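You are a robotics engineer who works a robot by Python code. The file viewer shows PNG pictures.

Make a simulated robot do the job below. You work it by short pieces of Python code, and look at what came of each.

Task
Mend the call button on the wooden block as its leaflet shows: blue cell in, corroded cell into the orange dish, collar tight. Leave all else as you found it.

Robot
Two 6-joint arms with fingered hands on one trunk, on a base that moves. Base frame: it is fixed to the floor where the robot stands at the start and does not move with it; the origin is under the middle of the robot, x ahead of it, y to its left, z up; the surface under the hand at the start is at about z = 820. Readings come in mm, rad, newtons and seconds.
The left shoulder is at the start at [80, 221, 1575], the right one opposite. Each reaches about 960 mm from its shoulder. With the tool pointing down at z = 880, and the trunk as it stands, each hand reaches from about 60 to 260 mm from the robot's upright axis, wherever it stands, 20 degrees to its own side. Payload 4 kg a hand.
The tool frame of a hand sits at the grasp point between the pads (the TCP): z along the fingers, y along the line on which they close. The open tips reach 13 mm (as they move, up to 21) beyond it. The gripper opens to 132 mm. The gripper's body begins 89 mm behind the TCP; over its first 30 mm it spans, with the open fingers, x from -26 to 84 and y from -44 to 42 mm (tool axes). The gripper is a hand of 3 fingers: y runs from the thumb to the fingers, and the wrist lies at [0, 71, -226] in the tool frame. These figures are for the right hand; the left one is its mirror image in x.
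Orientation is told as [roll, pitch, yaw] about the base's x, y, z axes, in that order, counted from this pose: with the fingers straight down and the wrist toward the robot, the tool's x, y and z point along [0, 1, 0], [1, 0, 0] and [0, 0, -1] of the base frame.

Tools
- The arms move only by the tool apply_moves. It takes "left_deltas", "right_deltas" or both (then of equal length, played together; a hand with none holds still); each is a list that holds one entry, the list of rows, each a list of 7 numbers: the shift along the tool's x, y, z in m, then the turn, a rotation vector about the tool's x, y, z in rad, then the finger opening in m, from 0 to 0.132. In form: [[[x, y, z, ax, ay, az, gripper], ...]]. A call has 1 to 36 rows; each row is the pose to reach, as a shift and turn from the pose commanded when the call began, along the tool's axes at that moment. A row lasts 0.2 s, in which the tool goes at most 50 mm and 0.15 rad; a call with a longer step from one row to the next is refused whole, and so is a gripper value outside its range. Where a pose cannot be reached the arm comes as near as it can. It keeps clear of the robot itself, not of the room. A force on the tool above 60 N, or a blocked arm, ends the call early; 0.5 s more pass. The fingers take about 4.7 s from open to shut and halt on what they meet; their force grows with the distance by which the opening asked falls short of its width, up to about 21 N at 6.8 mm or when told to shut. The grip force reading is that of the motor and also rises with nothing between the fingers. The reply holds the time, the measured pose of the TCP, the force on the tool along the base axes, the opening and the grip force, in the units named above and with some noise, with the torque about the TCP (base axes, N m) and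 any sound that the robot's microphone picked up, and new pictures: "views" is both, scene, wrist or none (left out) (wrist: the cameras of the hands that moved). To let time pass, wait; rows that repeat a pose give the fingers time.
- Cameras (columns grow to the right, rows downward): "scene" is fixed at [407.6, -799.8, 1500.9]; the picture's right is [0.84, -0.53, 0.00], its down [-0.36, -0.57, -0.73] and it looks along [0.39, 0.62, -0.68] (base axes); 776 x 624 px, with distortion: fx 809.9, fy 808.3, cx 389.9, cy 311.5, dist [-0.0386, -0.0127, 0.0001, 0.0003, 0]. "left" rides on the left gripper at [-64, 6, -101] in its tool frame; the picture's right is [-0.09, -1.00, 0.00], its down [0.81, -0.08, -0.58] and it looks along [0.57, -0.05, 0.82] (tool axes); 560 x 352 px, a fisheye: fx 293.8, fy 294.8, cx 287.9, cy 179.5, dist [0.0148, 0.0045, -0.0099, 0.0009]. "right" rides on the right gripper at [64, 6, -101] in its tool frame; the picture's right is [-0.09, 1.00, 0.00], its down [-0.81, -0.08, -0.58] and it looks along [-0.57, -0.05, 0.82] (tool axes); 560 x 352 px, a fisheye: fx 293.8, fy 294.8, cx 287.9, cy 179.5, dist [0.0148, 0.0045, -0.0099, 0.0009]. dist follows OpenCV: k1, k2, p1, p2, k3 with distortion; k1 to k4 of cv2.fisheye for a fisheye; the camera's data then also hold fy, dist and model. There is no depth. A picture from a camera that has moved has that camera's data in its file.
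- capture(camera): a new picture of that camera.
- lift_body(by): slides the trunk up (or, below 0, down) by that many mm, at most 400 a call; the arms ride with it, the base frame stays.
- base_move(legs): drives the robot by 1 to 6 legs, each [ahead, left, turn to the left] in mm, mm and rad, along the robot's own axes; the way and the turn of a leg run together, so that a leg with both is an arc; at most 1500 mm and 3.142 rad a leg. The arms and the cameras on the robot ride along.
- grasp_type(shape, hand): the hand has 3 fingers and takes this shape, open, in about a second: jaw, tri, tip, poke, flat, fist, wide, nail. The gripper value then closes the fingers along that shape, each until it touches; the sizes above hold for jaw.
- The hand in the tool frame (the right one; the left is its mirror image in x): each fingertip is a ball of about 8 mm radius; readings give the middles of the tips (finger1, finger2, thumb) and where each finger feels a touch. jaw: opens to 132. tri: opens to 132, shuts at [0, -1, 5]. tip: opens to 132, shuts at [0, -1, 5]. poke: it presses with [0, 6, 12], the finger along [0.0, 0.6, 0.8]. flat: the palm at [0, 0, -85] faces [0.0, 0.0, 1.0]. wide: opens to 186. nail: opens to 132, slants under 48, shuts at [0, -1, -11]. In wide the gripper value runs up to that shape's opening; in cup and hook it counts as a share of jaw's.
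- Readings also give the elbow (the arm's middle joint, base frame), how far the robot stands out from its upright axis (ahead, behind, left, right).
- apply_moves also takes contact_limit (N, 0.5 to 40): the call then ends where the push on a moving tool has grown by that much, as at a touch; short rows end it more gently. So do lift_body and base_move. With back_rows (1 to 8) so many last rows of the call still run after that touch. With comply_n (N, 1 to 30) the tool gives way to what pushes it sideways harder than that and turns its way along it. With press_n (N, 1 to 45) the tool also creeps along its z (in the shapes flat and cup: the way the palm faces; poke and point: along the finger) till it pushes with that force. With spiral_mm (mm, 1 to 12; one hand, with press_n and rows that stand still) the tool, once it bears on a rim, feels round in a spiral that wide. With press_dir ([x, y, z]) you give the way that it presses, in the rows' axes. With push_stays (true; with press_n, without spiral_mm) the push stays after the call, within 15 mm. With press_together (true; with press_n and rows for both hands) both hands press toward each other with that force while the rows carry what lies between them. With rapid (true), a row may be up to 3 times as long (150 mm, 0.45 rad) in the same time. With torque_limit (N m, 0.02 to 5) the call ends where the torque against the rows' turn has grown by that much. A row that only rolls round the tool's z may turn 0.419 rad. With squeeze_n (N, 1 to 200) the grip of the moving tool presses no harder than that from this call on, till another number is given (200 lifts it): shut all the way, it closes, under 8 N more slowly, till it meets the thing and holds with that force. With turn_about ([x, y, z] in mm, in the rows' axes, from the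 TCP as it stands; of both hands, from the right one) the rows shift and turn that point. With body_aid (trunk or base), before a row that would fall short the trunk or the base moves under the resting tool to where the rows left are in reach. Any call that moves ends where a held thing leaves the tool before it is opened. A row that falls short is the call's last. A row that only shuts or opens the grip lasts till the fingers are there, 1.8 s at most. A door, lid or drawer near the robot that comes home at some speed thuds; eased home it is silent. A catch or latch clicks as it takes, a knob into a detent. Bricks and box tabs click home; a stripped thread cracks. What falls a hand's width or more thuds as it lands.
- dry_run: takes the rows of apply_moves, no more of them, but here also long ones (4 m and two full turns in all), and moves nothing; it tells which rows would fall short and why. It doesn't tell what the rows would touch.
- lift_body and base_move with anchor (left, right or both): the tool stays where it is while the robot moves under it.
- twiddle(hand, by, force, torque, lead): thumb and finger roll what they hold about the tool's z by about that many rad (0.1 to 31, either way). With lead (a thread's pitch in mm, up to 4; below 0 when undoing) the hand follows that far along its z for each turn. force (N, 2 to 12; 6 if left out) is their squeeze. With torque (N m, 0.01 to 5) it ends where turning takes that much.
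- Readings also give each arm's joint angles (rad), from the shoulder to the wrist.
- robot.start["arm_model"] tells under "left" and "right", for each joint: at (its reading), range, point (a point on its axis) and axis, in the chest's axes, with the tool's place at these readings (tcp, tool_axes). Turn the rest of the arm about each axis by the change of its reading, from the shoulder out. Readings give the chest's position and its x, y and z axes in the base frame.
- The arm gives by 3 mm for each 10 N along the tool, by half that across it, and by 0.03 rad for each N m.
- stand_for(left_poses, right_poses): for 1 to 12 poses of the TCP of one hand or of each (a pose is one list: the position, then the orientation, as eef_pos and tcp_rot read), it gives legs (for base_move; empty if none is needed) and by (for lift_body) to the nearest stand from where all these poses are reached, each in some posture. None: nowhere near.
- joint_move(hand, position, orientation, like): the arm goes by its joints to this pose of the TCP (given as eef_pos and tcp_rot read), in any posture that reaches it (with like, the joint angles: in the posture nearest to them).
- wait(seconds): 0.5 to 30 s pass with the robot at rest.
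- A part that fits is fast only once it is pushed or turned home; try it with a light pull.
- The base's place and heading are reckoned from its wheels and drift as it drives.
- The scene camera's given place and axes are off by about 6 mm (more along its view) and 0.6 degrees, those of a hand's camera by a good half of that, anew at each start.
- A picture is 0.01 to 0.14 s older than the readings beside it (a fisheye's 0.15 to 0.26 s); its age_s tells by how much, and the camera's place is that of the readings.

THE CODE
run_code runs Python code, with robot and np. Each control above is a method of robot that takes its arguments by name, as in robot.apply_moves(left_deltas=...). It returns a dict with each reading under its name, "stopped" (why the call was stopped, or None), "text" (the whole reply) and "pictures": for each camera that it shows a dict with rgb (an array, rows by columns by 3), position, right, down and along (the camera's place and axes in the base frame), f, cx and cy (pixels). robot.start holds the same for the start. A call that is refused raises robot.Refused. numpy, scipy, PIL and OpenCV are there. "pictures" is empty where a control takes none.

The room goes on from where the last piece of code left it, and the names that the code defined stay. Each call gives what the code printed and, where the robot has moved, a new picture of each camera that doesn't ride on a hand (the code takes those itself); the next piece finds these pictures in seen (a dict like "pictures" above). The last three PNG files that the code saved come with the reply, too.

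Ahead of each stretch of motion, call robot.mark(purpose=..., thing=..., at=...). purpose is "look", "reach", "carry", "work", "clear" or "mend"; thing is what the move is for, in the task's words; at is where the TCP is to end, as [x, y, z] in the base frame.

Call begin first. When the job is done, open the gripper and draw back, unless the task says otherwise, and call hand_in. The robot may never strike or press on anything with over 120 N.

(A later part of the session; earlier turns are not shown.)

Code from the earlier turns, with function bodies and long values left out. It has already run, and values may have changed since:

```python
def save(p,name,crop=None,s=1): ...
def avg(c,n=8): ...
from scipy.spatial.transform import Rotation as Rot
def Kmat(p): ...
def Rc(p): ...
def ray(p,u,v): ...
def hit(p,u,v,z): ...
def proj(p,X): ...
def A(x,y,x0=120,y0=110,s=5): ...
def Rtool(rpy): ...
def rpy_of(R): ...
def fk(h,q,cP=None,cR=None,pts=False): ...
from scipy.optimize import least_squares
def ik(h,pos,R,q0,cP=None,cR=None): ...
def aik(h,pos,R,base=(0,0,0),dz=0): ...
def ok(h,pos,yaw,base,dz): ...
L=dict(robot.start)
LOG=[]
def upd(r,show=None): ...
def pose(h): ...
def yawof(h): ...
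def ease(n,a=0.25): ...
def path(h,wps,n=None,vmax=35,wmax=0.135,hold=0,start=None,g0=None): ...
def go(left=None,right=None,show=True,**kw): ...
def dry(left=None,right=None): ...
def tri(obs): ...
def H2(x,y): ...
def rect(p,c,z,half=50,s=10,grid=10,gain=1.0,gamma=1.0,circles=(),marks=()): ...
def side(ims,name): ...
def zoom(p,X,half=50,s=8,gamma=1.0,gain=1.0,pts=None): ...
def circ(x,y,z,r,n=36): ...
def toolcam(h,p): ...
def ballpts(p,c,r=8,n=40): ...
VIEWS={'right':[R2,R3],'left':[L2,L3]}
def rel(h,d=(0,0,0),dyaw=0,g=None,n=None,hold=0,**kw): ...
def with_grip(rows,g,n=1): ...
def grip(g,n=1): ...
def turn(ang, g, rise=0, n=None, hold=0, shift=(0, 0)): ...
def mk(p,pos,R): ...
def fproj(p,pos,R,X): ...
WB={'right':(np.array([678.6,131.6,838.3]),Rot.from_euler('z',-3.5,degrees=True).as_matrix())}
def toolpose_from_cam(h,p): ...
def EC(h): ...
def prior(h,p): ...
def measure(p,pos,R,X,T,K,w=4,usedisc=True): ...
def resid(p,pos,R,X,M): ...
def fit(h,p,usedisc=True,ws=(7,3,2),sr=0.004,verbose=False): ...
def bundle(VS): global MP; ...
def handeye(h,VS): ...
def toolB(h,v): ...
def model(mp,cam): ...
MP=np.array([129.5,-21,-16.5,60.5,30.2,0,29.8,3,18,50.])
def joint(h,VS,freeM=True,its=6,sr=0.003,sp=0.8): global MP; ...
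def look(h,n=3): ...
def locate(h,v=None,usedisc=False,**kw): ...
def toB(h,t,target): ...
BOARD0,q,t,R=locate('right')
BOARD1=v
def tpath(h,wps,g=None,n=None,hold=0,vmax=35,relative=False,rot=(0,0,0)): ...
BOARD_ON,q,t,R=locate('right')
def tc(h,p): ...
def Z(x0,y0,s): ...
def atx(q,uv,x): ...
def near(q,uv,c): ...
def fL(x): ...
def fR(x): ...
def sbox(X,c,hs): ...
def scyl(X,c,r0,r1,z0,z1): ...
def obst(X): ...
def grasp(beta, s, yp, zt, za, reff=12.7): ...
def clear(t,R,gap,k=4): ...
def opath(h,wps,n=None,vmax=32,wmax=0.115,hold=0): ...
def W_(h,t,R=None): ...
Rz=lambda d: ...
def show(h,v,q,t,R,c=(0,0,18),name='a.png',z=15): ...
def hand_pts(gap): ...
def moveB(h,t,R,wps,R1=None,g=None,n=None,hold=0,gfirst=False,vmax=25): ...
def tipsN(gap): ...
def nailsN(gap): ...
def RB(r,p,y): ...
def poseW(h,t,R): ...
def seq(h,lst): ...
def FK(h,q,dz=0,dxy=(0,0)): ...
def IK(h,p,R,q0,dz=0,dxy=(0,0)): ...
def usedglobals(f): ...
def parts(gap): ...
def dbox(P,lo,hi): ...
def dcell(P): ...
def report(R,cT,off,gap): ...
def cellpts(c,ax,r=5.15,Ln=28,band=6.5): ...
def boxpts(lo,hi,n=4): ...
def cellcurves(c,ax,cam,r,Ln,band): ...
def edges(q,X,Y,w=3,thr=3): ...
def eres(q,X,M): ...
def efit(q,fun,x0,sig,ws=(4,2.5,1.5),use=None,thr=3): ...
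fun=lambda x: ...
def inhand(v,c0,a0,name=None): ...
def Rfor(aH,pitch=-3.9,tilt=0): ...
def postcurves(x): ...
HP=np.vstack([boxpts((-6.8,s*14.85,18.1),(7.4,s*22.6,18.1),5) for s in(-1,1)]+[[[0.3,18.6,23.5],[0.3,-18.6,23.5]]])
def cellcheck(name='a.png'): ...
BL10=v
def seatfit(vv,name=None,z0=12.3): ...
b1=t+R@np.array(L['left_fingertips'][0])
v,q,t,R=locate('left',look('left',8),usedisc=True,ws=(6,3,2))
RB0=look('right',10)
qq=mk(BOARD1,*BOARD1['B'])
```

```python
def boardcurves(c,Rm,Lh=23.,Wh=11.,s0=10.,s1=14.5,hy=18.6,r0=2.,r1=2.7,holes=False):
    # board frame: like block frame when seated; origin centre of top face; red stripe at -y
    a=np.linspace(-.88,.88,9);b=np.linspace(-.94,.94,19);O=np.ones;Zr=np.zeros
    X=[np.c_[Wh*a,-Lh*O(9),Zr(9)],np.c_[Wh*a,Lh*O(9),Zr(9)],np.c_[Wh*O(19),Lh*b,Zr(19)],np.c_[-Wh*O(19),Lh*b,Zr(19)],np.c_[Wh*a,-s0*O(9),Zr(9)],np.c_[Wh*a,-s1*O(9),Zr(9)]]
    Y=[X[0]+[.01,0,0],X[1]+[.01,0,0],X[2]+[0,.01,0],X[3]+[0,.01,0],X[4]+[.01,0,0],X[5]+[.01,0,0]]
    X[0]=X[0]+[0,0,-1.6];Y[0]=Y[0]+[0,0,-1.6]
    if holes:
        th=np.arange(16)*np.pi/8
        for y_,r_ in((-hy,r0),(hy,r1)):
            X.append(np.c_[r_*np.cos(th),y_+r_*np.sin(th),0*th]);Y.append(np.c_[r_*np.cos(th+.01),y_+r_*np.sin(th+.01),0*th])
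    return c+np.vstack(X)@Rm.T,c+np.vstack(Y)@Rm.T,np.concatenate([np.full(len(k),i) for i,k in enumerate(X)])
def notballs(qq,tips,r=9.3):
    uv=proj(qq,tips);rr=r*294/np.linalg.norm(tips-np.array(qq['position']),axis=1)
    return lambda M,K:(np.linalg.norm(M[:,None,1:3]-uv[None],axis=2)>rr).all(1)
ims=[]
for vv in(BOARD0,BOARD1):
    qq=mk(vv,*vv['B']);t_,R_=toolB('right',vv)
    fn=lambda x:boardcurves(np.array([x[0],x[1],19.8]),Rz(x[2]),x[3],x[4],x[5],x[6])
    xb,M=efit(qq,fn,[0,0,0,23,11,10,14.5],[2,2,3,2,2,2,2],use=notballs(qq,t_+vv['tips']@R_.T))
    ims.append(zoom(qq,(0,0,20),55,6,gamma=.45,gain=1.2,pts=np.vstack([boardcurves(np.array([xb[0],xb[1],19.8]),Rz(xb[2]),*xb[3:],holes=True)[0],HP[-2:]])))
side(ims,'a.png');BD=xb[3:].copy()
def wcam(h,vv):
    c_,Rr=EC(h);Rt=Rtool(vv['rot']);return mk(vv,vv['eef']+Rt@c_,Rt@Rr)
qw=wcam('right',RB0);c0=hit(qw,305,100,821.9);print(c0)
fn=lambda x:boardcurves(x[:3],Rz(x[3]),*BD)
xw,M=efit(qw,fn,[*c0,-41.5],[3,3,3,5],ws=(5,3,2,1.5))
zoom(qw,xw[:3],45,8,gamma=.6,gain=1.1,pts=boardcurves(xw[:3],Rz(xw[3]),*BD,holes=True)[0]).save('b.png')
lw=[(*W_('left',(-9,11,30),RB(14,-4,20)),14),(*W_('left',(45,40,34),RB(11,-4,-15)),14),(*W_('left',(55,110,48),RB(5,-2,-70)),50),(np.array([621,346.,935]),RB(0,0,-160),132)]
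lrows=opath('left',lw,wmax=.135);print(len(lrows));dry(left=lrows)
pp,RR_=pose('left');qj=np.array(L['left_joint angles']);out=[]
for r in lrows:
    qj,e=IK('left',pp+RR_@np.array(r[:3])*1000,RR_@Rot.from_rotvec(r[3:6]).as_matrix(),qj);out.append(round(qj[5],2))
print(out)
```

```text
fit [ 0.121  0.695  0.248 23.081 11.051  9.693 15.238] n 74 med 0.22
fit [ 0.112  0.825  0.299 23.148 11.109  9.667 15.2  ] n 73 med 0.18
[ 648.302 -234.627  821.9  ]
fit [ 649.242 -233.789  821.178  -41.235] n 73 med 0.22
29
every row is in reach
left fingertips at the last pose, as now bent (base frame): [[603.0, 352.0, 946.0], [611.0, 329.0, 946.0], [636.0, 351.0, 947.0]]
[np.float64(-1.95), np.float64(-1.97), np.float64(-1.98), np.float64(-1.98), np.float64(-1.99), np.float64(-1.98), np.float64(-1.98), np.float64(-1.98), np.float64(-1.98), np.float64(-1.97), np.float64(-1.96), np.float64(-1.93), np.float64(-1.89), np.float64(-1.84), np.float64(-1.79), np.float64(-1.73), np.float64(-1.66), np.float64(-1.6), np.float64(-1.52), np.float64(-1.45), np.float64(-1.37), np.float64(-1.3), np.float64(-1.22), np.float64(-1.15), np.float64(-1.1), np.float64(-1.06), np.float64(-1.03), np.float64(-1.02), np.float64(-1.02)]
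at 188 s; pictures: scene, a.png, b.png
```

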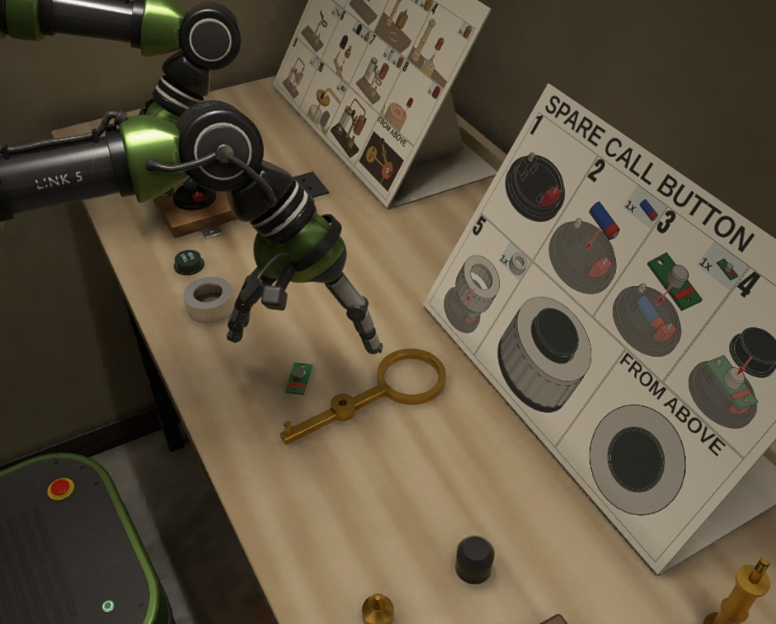

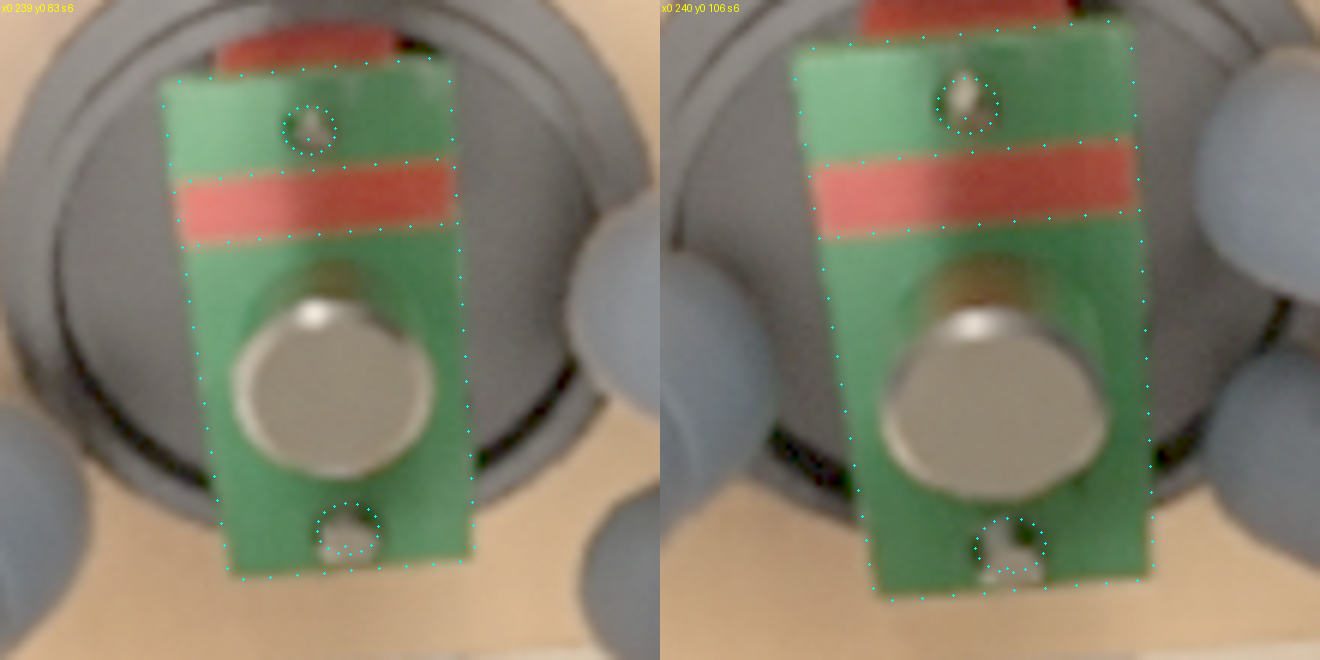

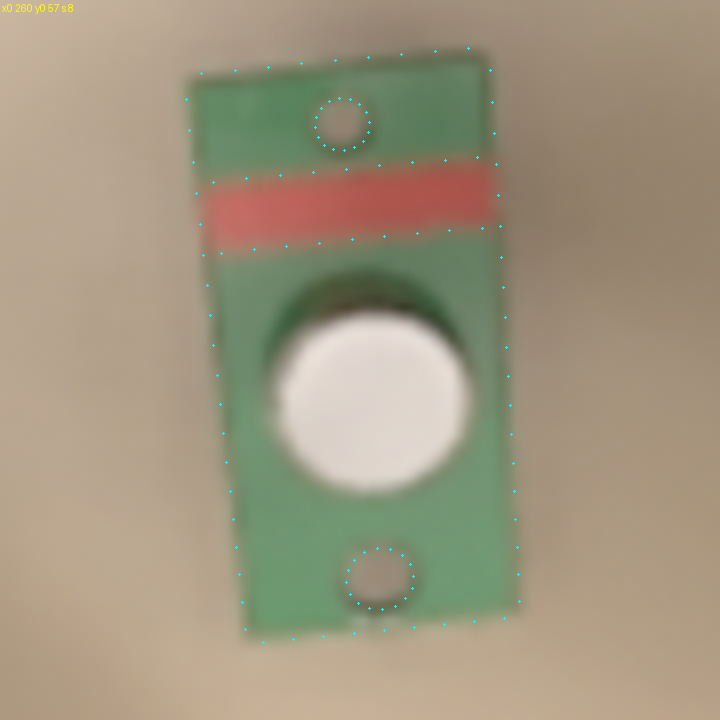

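```python
Rg=RB(0,0,138.8);pg=np.array([xw[0],xw[1],834.])-Rg@np.array([0,-1.3,0])
rrows=opath('right',[(pg,Rg,32)],n=len(lrows))
for i,r in enumerate(rrows): r[6]=float(max(32,131-5.6*(i+1))/1000)
lr=lrows+[lrows[-1]];rr=rrows+[rrows[-1]]
txt=robot.dry_run(left_deltas=[lr],right_deltas=[rr])['text'];print(txt);assert txt.startswith('every row')
robot.mark(purpose='reach',thing='board',at=[float(pg[0]),float(pg[1]),818.])
go(left=lr,right=rr,views='none')
RB1=look('right',8);LP0=look('left',8)
qq=mk(BOARD1,*BOARD1['B']);t_,R_=toolB('right',BOARD1)
def boardc(c,Rm,*d,holes=False):
    X,Y,K=boardcurves(c,Rm,*d,holes=holes);s=(K==0)[:,None]*(Rm@np.array([0,0,-1.3]));return X+s,Y+s,K
xb,M=efit(qq,lambda x:boardc(np.array([x[0],x[1],21.0]),Rz(x[2]),*x[3:]),[0,0,0,23,11,10,14.5],[2,2,3,2,2,2,2],use=notballs(qq,t_+BOARD1['tips']@R_.T));BD=xb[3:].copy();SEAT=np.array([xb[0],xb[1],21.])
RT0=RB(0,0,180).T
def boardT(vv,c0,R00=RT0,name=None,sr=.05,ws=(5,3,2,1.5)):
    qt=tc('right',vv);fn=lambda x:boardc(x[:3],Rot.from_rotvec(x[3:]).as_matrix()@R00,*BD)
    xx,M=efit(qt,fn,[*c0,0,0,0],[3,3,3,sr,sr,.1],use=notballs(qt,vv['tips']),ws=ws)
    Rm=Rot.from_rotvec(xx[3:]).as_matrix()@R00
    if name: zoom(qt,xx[:3],70,7,gamma=.55,gain=1.15,pts=boardc(xx[:3],Rm,*BD,holes=True)[0]).save(name)
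    print('board in tool',xx[:3].round(2),np.degrees(Rot.from_matrix(Rm@RT0.T).as_rotvec()).round(2));return xx[:3],Rm
pp,RR_=pose('right');cb,Rbd=boardT(RB1,RR_.T@(xw[:3]-pp),name='a.png',sr=.005);print(pp+RR_@cb,L['right_fingertips'])
save(LP0,'l.png',s=2)
```

```text
every row is in reach
left fingertips at the last pose, as now bent (base frame): [[603.0, 352.0, 946.0], [611.0, 329.0, 946.0], [636.0, 351.0, 947.0]]
right fingertips at the last pose, as now bent (base frame): [[585.0, -194.0, 829.0], [600.0, -176.0, 828.0], [705.0, -283.0, 830.0]]
left pos [621.2, 346.8, 934.5] rot [0.0, -0.003, -2.79] F [0.2, 0.3, 0.1] T [-0.01, -0.02, -0.02] gap 131.7 gf 0.0
right pos [649.9, -232.7, 835.6] rot [0.003, -0.001, 2.425] F [-0.7, 0.3, 0.4] T [0.01, 0.01, -0.01] gap 32.6 gf 0.1
  t 194.6 stopped: None | left joints allow a turn about the tool's z of: [0.175, -1.571] | right joints allow a turn about the tool's z of: [2.443, -0.349]
fit [ 0.081  0.341  0.266 22.625 10.994  9.824 15.294] n 73 med 0.16
fit [ 0.274 -1.293 11.859  0.     0.004  0.001] n 71 med 0.1
board in tool [ 0.27 -1.29 11.86] [0.02 0.21 0.03]
[ 650.663 -233.775  823.741] [[11.3, 24.9, -11.3], [-11.6, 24.5, -9.9], [-0.4, -25.5, -11.5]]
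at 195 s; pictures: scene, a.png, l.png
```

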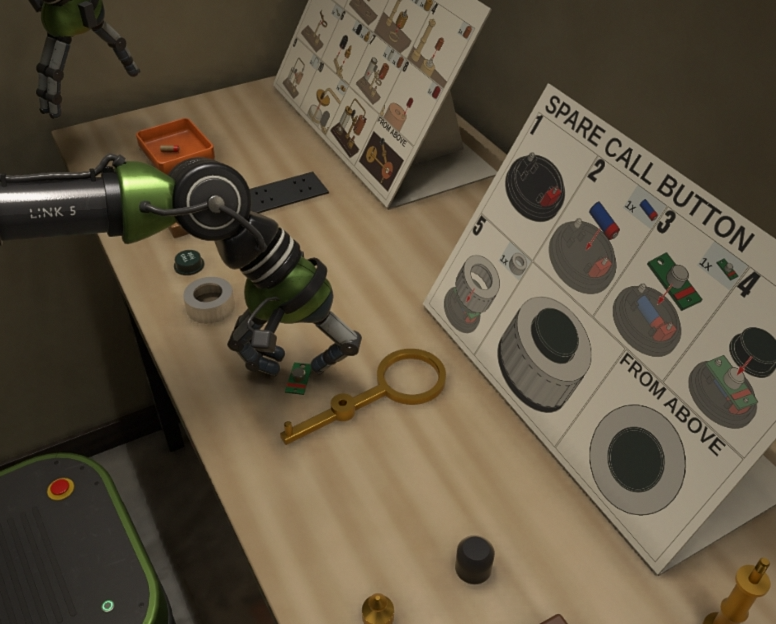

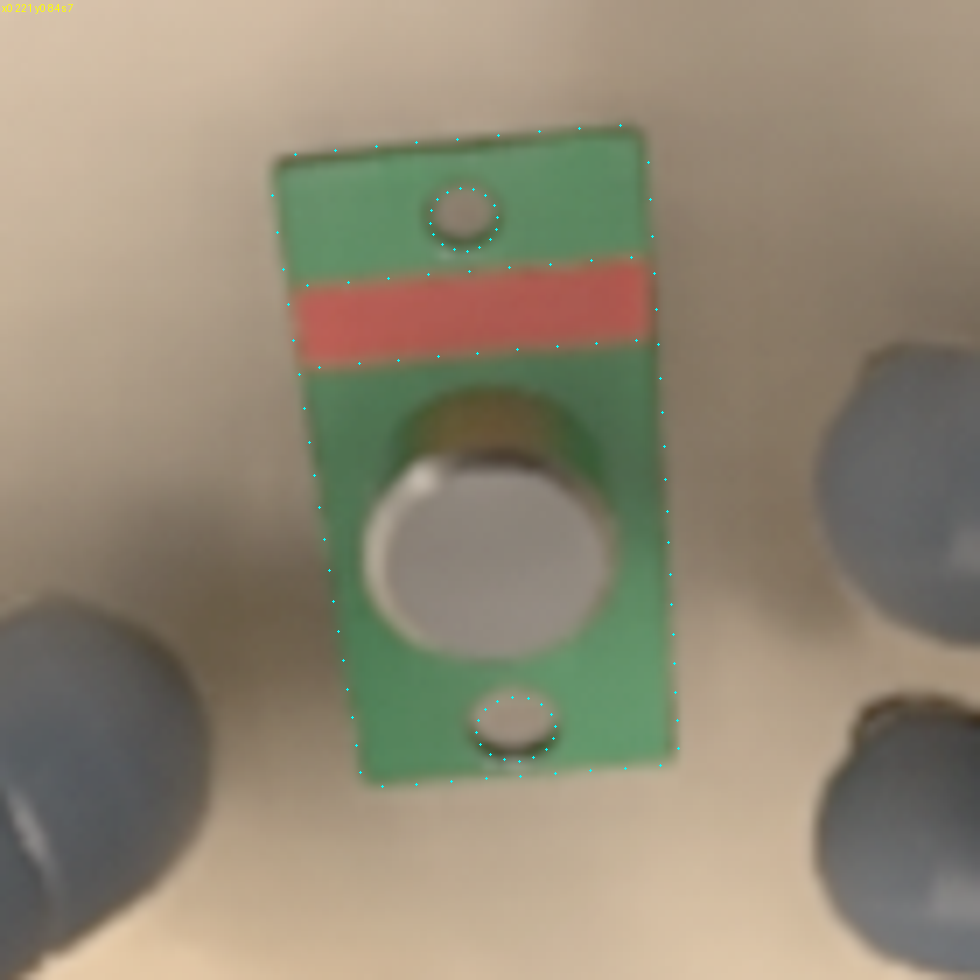

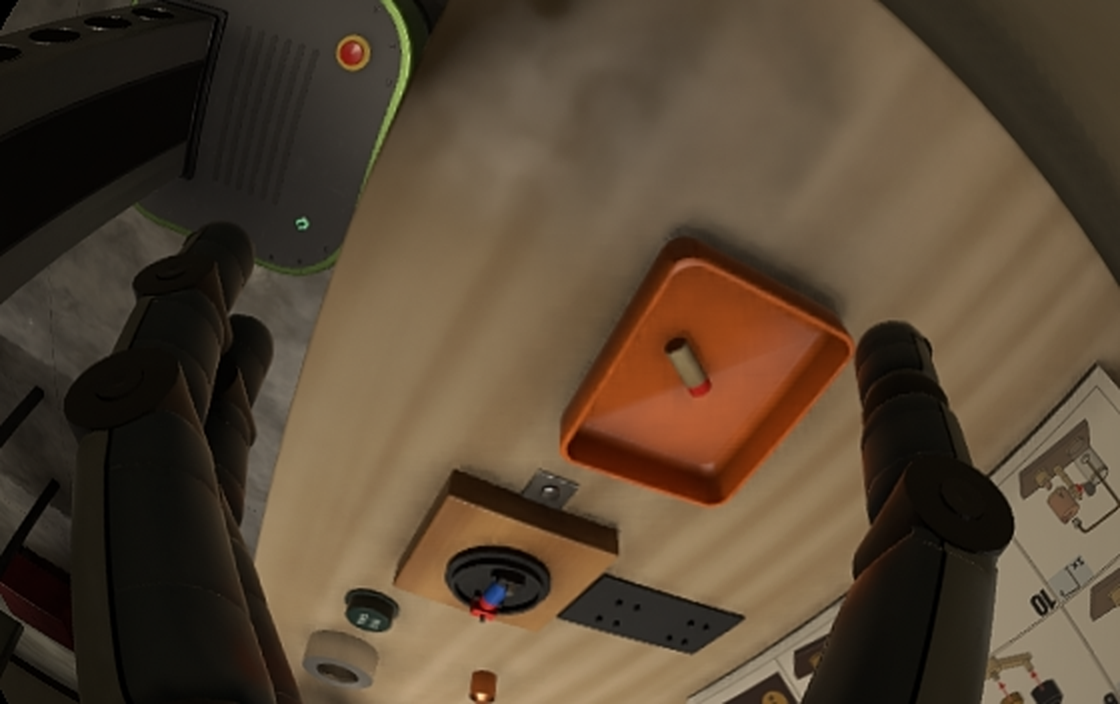

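```python
rows=[[.0002,0,z/1000,0,0,0,.032] for z in(3,8,12.5,15,16.5,17.5,18.5,19.5)]
go(right=rows,contact_limit=3,views='none')
RB2=look('right',5);cb,Rbd=boardT(RB2,[0,-1.3,L['right_eef_pos'][2]-823.5],name='b.png',sr=.005)
if L.get('right_touch') and 'right_touch' in LOG[-1] and abs(cb[1]+1.3)<2.5:
    go(right=grip(0,2),squeeze_n=6,press_n=3,views='none')
    RB3=look('right',8);cb,Rbd=boardT(RB3,cb,name='a.png');print(L['right_fingertips'])
```

```text
right pos [649.0, -234.1, 818.9] rot [0.003, 0.001, 2.423] F [-1.4, -0.6, 1.7] T [-0.05, -0.06, -0.01] gap 31.4 gf 0.1
  t 196.8 stopped: stopped in row 8 (right hand): the force on the tool changed by as much as was asked; the commanded pose now lies on the row's line, as far along as the tool got | right_touch: [-, -, [-2.5, -23.6, -1.3]] | right joints allow a turn about the tool's z of: [5.76, -0.349] | stopped in row 8 (right hand): the force on the tool changed by as much as was asked; the commanded pose now lies on the row's line, as far along as the tool got
fit [ 0.828 -0.8   -4.303  0.001  0.005  0.004] n 71 med 0.11
board in tool [ 0.83 -0.8  -4.3 ] [0.06 0.27 0.24]
right pos [649.0, -233.5, 817.9] rot [0.005, -0.001, 2.425] F [0.0, -0.6, 1.6] T [-0.05, 0.0, 0.0] gap 14.4 gf 5.5
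  t 198.3 stopped: None | left_mean force: [-0.18, -0.02, 0.16] | right_mean force: [0.23, -0.32, 1.08] | right_touch: [[13.5, 10.2, -4.0], [-13.2, 9.8, -4.6], [-0.3, -9.8, -9.7]] | right joints allow a turn about the tool's z of: [5.76, -0.349]
fit [ 0.511 -0.96  -5.226  0.027  0.005  0.004] n 44 med 0.13
board in tool [ 0.51 -0.96 -5.23] [1.56 0.27 0.21]
[[12.5, 15.2, -10.8], [-13.0, 15.6, -10.5], [-0.1, -15.2, -12.7]]
at 198 s; pictures: scene, b.png, a.png
```

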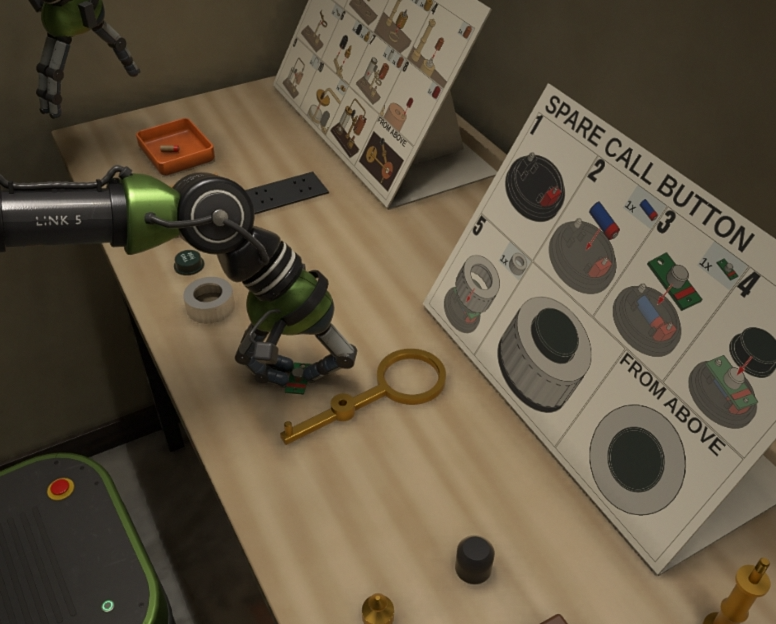

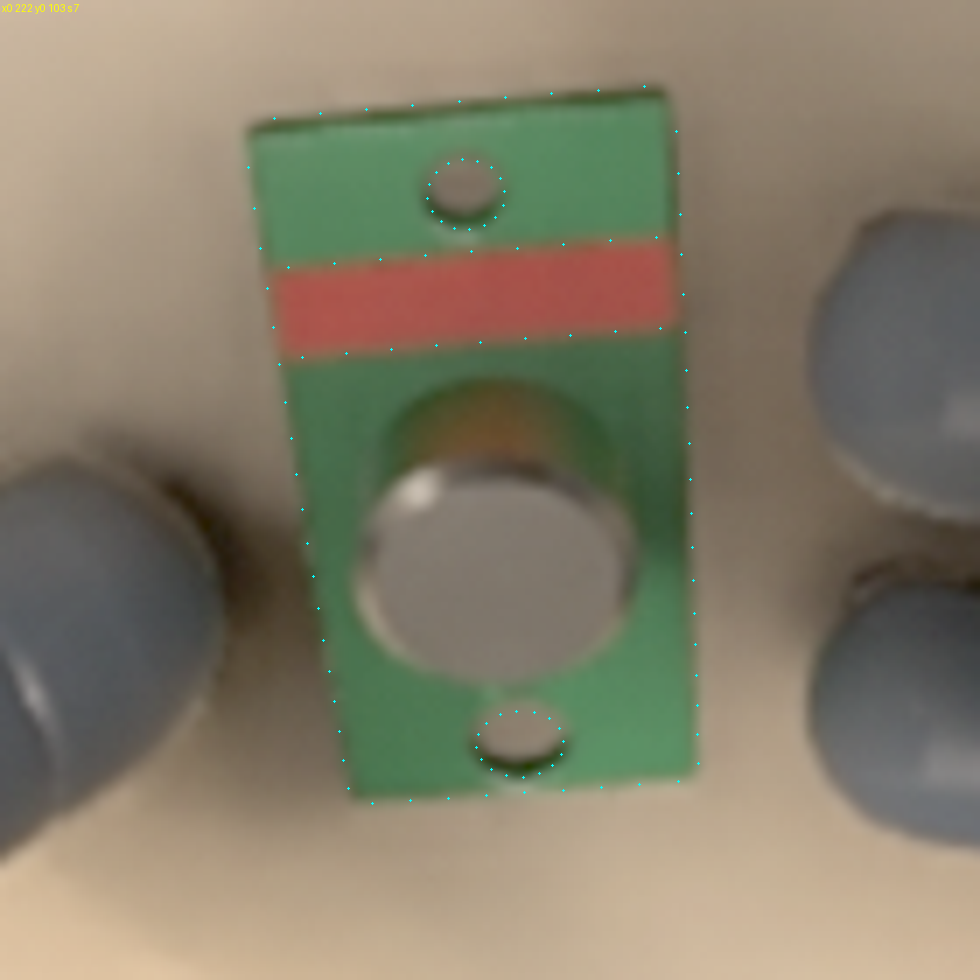

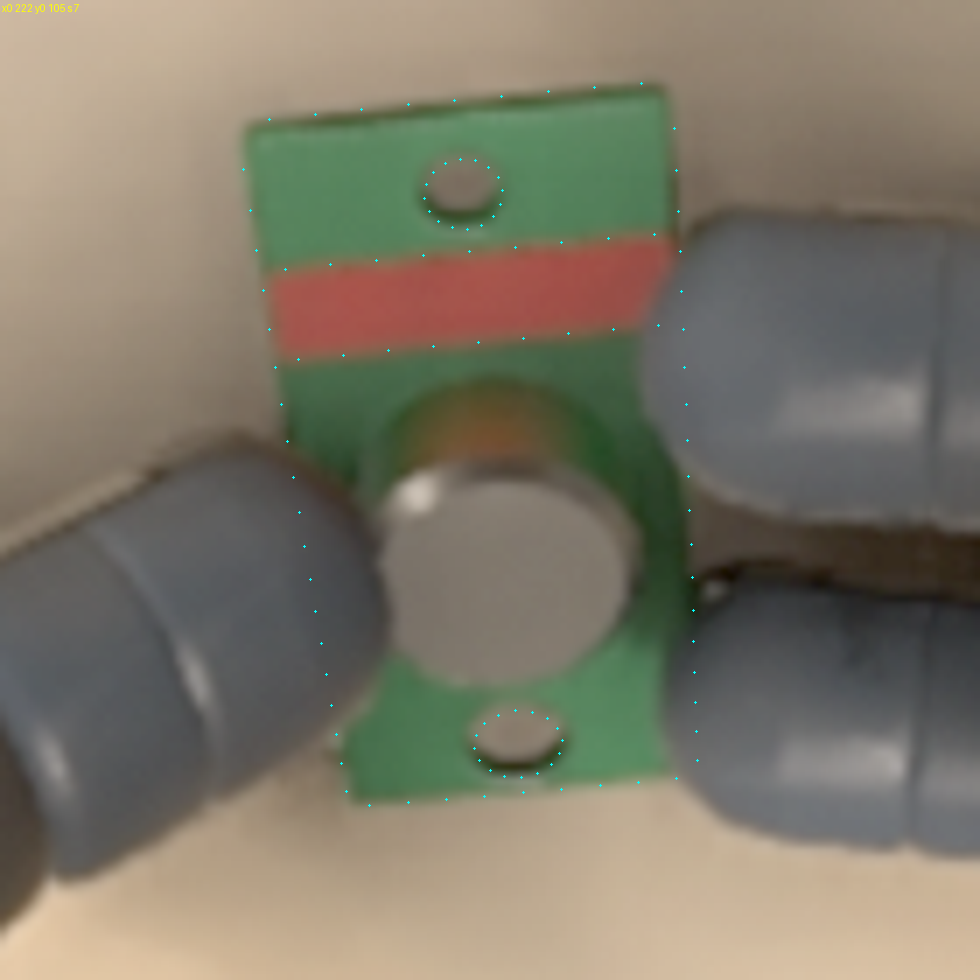

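```python
robot.mark(purpose='carry',thing='board',at=[float(a) for a in W_('right',(-1,0,16))])
go(right=[[0,0,-z/1000,0,0,0,0] for z in(2,6,11,14,14)],views='none')
RB4=look('right',8);cb4,Rb4=boardT(RB4,cb,name='a.png');print(L['right_fingertips'])
```

```text
right pos [647.7, -233.7, 829.7] rot [0.003, -0.001, 2.425] F [-0.4, -0.5, 0.0] T [0.02, -0.03, -0.02] gap 13.4 gf 5.9
  t 200.2 stopped: None | right_touch: [[10.6, 8.8, -4.2], [-13.2, 9.1, -3.9], [0.9, -10.3, -8.6]] | right joints allow a turn about the tool's z of: [5.76, -0.349]
fit [ 0.178 -1.879 -4.393  0.036 -0.006 -0.   ] n 41 med 0.16
board in tool [ 0.18 -1.88 -4.39] [ 2.04 -0.32 -0.02]
[[12.2, 13.9, -10.6], [-12.4, 14.0, -11.2], [-0.1, -15.2, -12.7]]
at 200 s; pictures: scene, a.png
```

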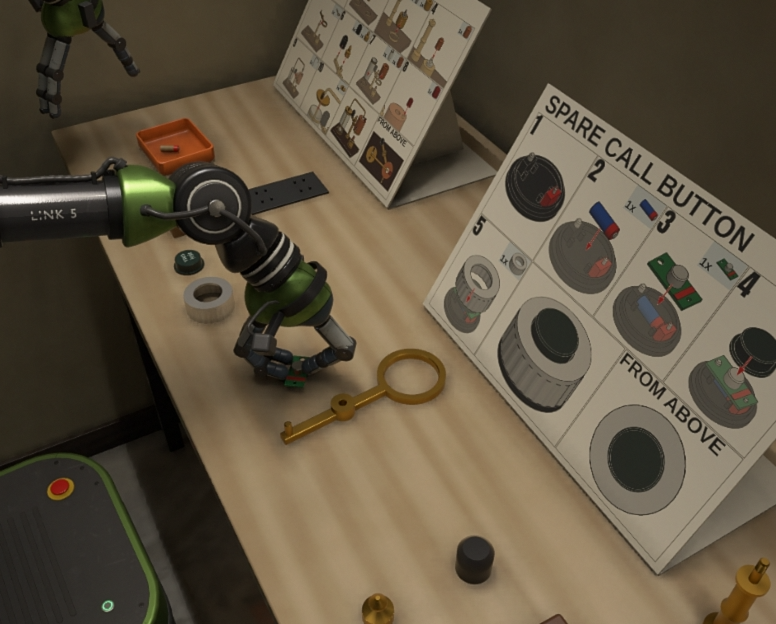

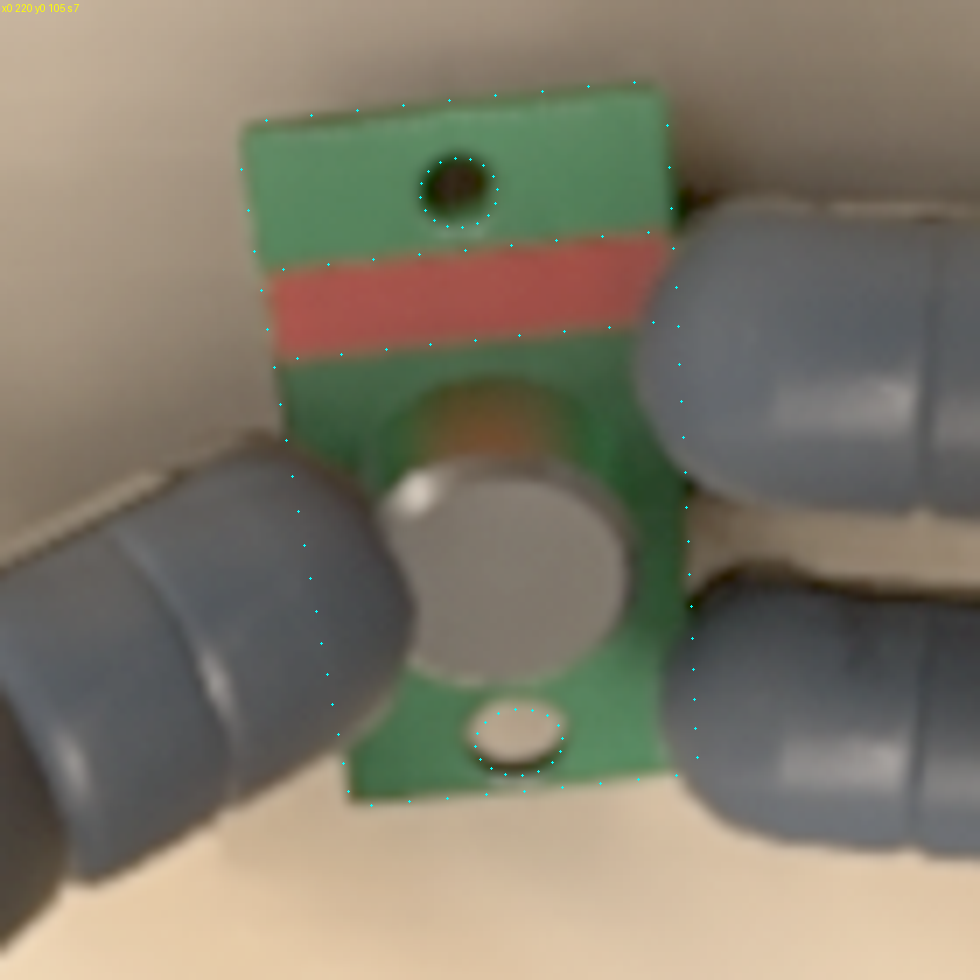

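```python
Rtb=(Rot.from_rotvec(np.radians([1.2,-.3,-.1])).as_matrix()@RT0).T;print(np.degrees(rpy_of(Rtb)))
tb=np.array([.1,.3,33.])-Rtb@cb4;pw,Rw=W_('right',tb,Rtb);print(tb,pw)
rows=opath('right',[(np.array([660,-180,848.]),RB(0,0,145),0),(np.array([676,-40,856.]),RB(0,0,160),0),(np.array([679,65,870.]),RB(0,0,171),0),(pw,Rw,0)],vmax=40,hold=1)
txt=robot.dry_run(right_deltas=[rows])['text'];print(len(rows),txt);assert txt.startswith('every row')
go(right=rows,views='none')
def boardcheck(c0,**kw):
    v,q,t,R=locate('right',look('right',10),**kw)
    c_,R_=boardT(v,c0,ws=(4,2.5,1.5));cB=t+R@c_;RBk=R@R_
    print('board in block',cB.round(2),np.degrees(Rot.from_matrix(RBk).as_rotvec()).round(2),'holes',(cB+RBk@[0,-18.6,0]).round(2),(cB+RBk@[0,18.6,0]).round(2))
    zoom(q,(0,-3,24),75,7,gamma=.5,gain=1.15,pts=np.vstack([HP,boardc(cB,RBk,*BD,holes=True)[0]])).save('a.png');return v,q,t,R,c_,cB,RBk
v,q,t,R,cb5,cB,RBk=boardcheck(cb4);RB5=v;print(L['right_fingertips'])
zoom(q,(280,150),160,3,gamma=.6,gain=1.1,pts=model(MP,v['B'][0])[0]).save('c.png')
```

```text
[  0.301  -1.2   179.897]
[-1.87   0.458 28.646] [677.668 133.232 867.172]
13 every row is in reach
right fingertips at the last pose, as now bent (base frame): [[664.0, 122.0, 880.0], [665.0, 146.0, 880.0], [694.0, 132.0, 881.0]]
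right pos [677.6, 134.4, 867.2] rot [0.012, -0.019, 3.082] F [0.1, -0.1, 0.0] T [0.04, 0.02, -0.03] gap 13.4 gf 6.0
  t 203.0 stopped: None | right_touch: [[11.5, 8.9, -4.1], [-11.7, 8.3, -4.5], [-0.6, -10.1, -7.9]] | right joints allow a turn about the tool's z of: [5.585, -0.524]
n 100 med 0.24 d [ 3.228 -3.593  1.88 ] [-21.4   3.   20.1]
right tool in block [ 0.82 -4.17 29.94] [   1.9    -1.09 -179.02]
fit [ 0.533 -2.037 -4.85   0.037  0.015  0.   ] n 43 med 0.2
board in tool [ 0.53 -2.04 -4.85] [2.11 0.83 0.02]
board in block [ 2.96 -4.51 34.76] [-2.72 -1.04  1.01] holes [  3.28 -23.08  35.65] [ 2.64 14.07 33.87]
[[12.2, 13.9, -10.6], [-12.4, 14.0, -11.2], [-0.1, -15.2, -12.7]]
at 203 s; pictures: scene, a.png, c.png
```

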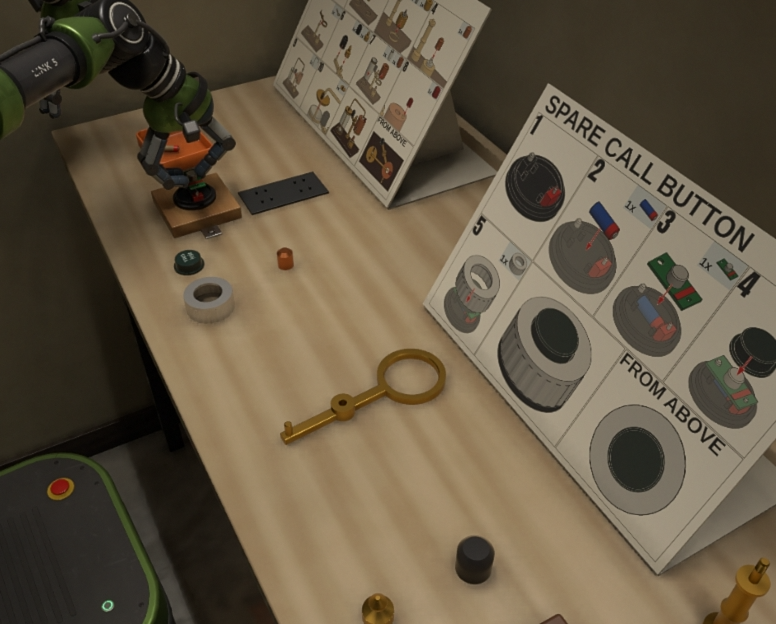

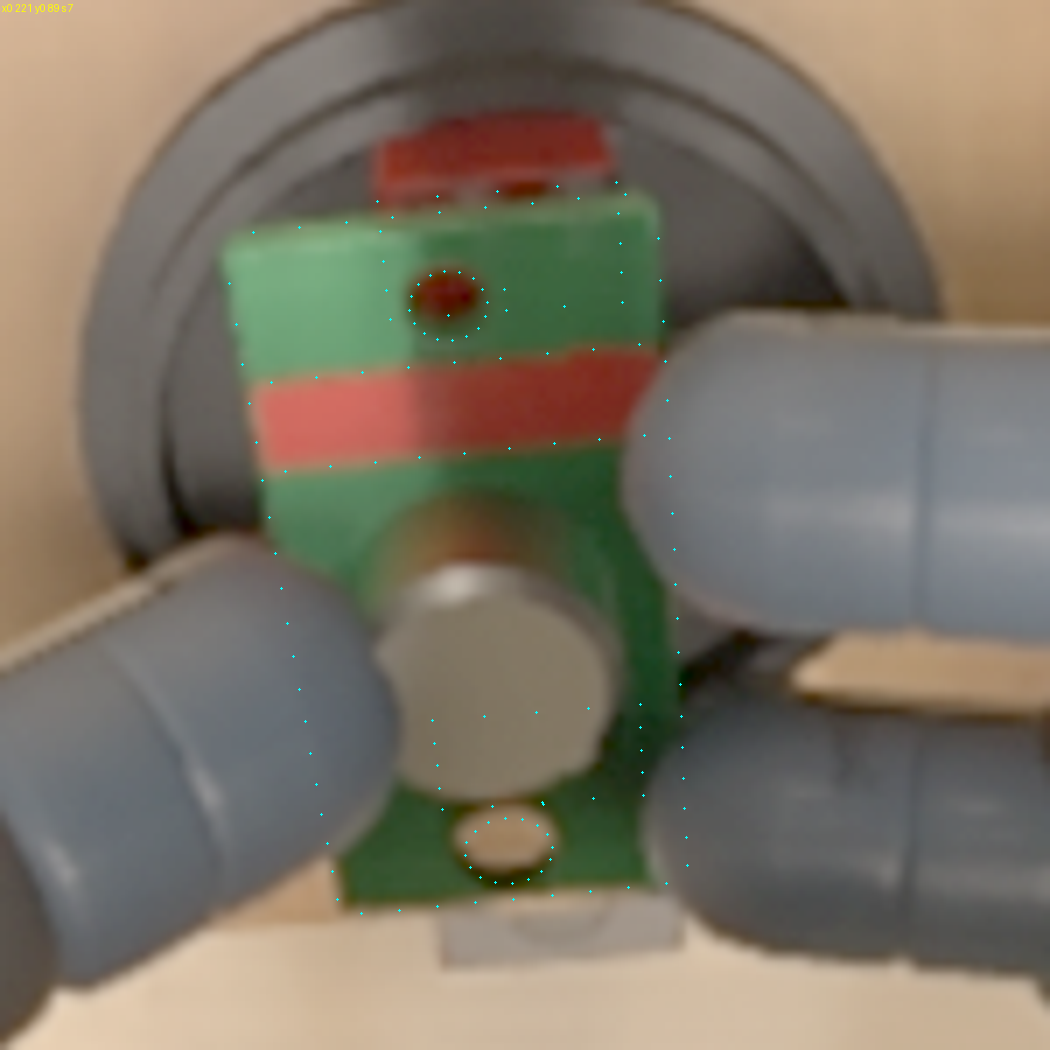

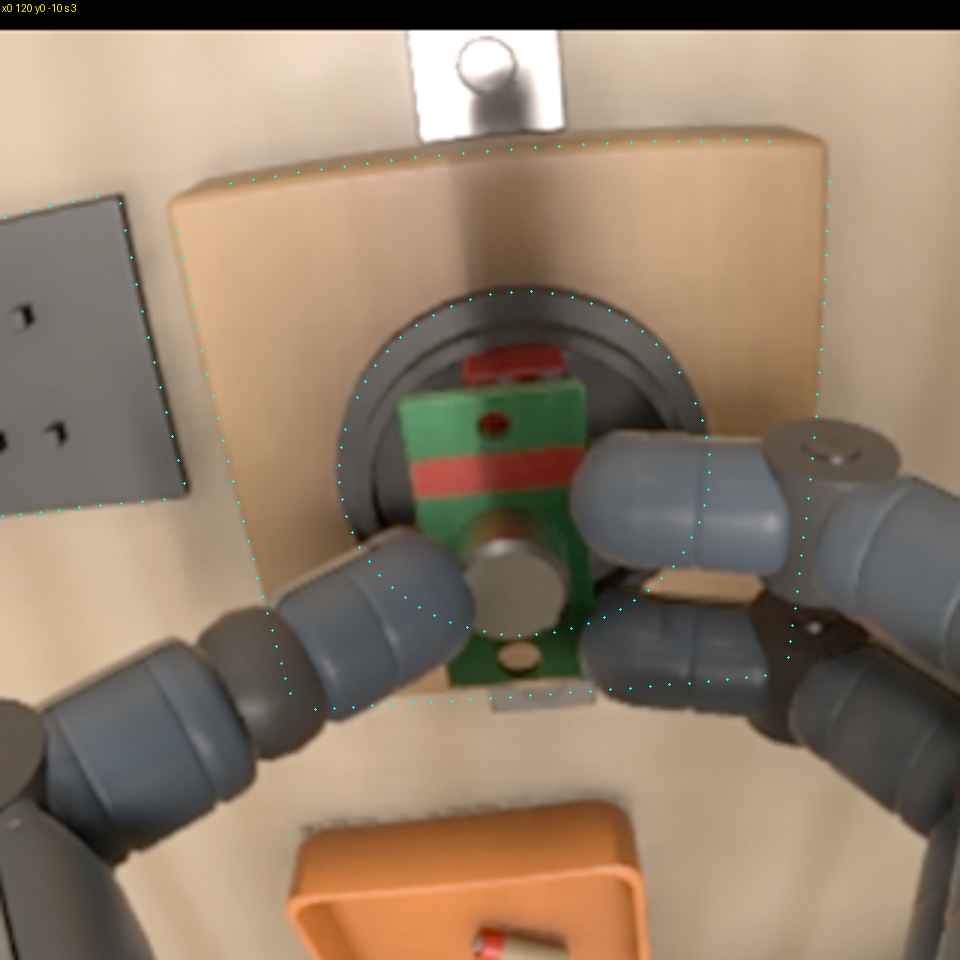

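```python
def fit2(h,p,starts=None,sr=np.array([.0015,.0015,.01]),usedisc=True):
    p0,R0_=prior(h,p);best=None
    if starts is None: starts=[(a,b,0) for a in(-2,0,2.5) for b in(-3,-1.5,0,2)]
    for s in starts:
        x=np.r_[s,0,0,0].astype(float)
        for w in(4,2.5,1.5):
            pos,Rm=p0+x[:3],Rot.from_rotvec(x[3:]).as_matrix()@R0_
            X,T_,K_=model(MP,pos);M=measure(p,pos,Rm,X,T_,K_,w,usedisc)
            if len(M)<12:break
            f=lambda x:np.r_[resid(p,p0+x[:3],Rot.from_rotvec(x[3:]).as_matrix()@R0_,X,M),0.5*x[:3]/3,np.repeat(0.5*x[3:]/sr/5,25)]
            x=least_squares(f,x,loss='cauchy',f_scale=0.5,x_scale=[1,1,1,.005,.005,.005]).x
        else:
            r=f(x)[:len(M)];sc=np.exp(-(r/.5)**2).sum()-((.5*x[3:]/sr)**2).sum()
            if best is None or sc>best[0]:best=(sc,x,M,r)
    sc,x,M,r=best;pos,Rm=p0+x[:3],Rot.from_rotvec(x[3:]).as_matrix()@R0_;p['B']=(pos,Rm);p['M']=M
    print('score %.0f n %d med %.2f'%(sc,len(M),np.median(abs(r))),x[:3].round(2),(x[3:]*1000).round(1));return mk(p,pos,Rm)
def locate(h,v=None,**kw):
    v=look(h,8) if v is None else v
    q=fit2(h,v,**kw);t,R=toolB(h,v);print(h,'tool in block',t.round(2),np.degrees(rpy_of(R)).round(2));return v,q,t,R
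def boardcheck(c0,v=None,name='a.png',**kw):
    v,q,t,R=locate('right',v,**kw)
    c_,R_=boardT(v,c0,ws=(4,2.5,1.5));cB=t+R@c_;RBk=R@R_
    print('board in block',cB.round(2),np.degrees(Rot.from_matrix(RBk).as_rotvec()).round(2),'holes',(cB+RBk@[0,-18.6,0]).round(2),(cB+RBk@[0,18.6,0]).round(2))
    zoom(q,(0,-3,24),75,7,gamma=.5,gain=1.15,pts=np.vstack([HP,boardc(cB,RBk,*BD,holes=True)[0]])).save(name);return v,q,t,R,c_,cB,RBk
print('reference');t_,R_=toolB('right',BOARD1);boardcheck(R_.T@(SEAT-t_),dict(BOARD1),'b.png')
t_,R_=toolB('right',BOARD_ON);boardcheck(R_.T@(SEAT-t_),dict(BOARD_ON),'b.png')
print('now');v,q,t,R,cb5,cB,RBk=boardcheck(cb4,RB5)
zoom(q,(280,150),160,3,gamma=.6,gain=1.1,pts=model(MP,v['B'][0])[0]).save('c.png')
```

```text
reference
score 128 n 145 med 0.10 [ 2.15 -0.05 -0.76] [ 1.6  2.8 11.9]
right tool in block [ 0.26 -0.73 26.66] [  -0.47   -0.32 -179.76]
fit [-0.965  0.229  5.822  0.02   0.007  0.   ] n 73 med 0.18
board in tool [-0.97  0.23  5.82] [1.15 0.4  0.03]
board in block [-0.    0.28 20.85] [ 0.08 -0.83  0.21] holes [  0.07 -18.32  20.82] [-0.07 18.88 20.87]
score 128 n 145 med 0.07 [1.5  0.88 0.07] [ 1.4  2.1 10.9]
right tool in block [-0.04  0.18 26.5 ] [  -0.38   -1.5  -179.78]
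fit [-0.27   0.089  5.802  0.036  0.003 -0.007] n 55 med 0.14
board in tool [-0.27  0.09  5.8 ] [ 2.07  0.17 -0.42]
board in block [-0.28  0.49 20.71] [ 0.22 -0.57  0.63] holes [ -0.08 -18.11  20.63] [-0.49 19.08 20.78]
now
score 69 n 108 med 0.25 [ 1.36 -4.56 -0.08] [ 0.1 -2.6  5.5]
right tool in block [ 0.44 -2.96 29.32] [   0.67   -0.76 -179.84]
fit [ 0.533 -2.037 -4.85   0.037  0.015  0.   ] n 43 med 0.2
board in tool [ 0.53 -2.04 -4.85] [2.11 0.83 0.02]
board in block [ 2.54 -3.43 34.15] [-1.5  -1.35  0.16] holes [  2.59 -22.02  34.64] [ 2.5  15.17 33.66]
at 203 s; pictures: b.png, a.png, c.png
```

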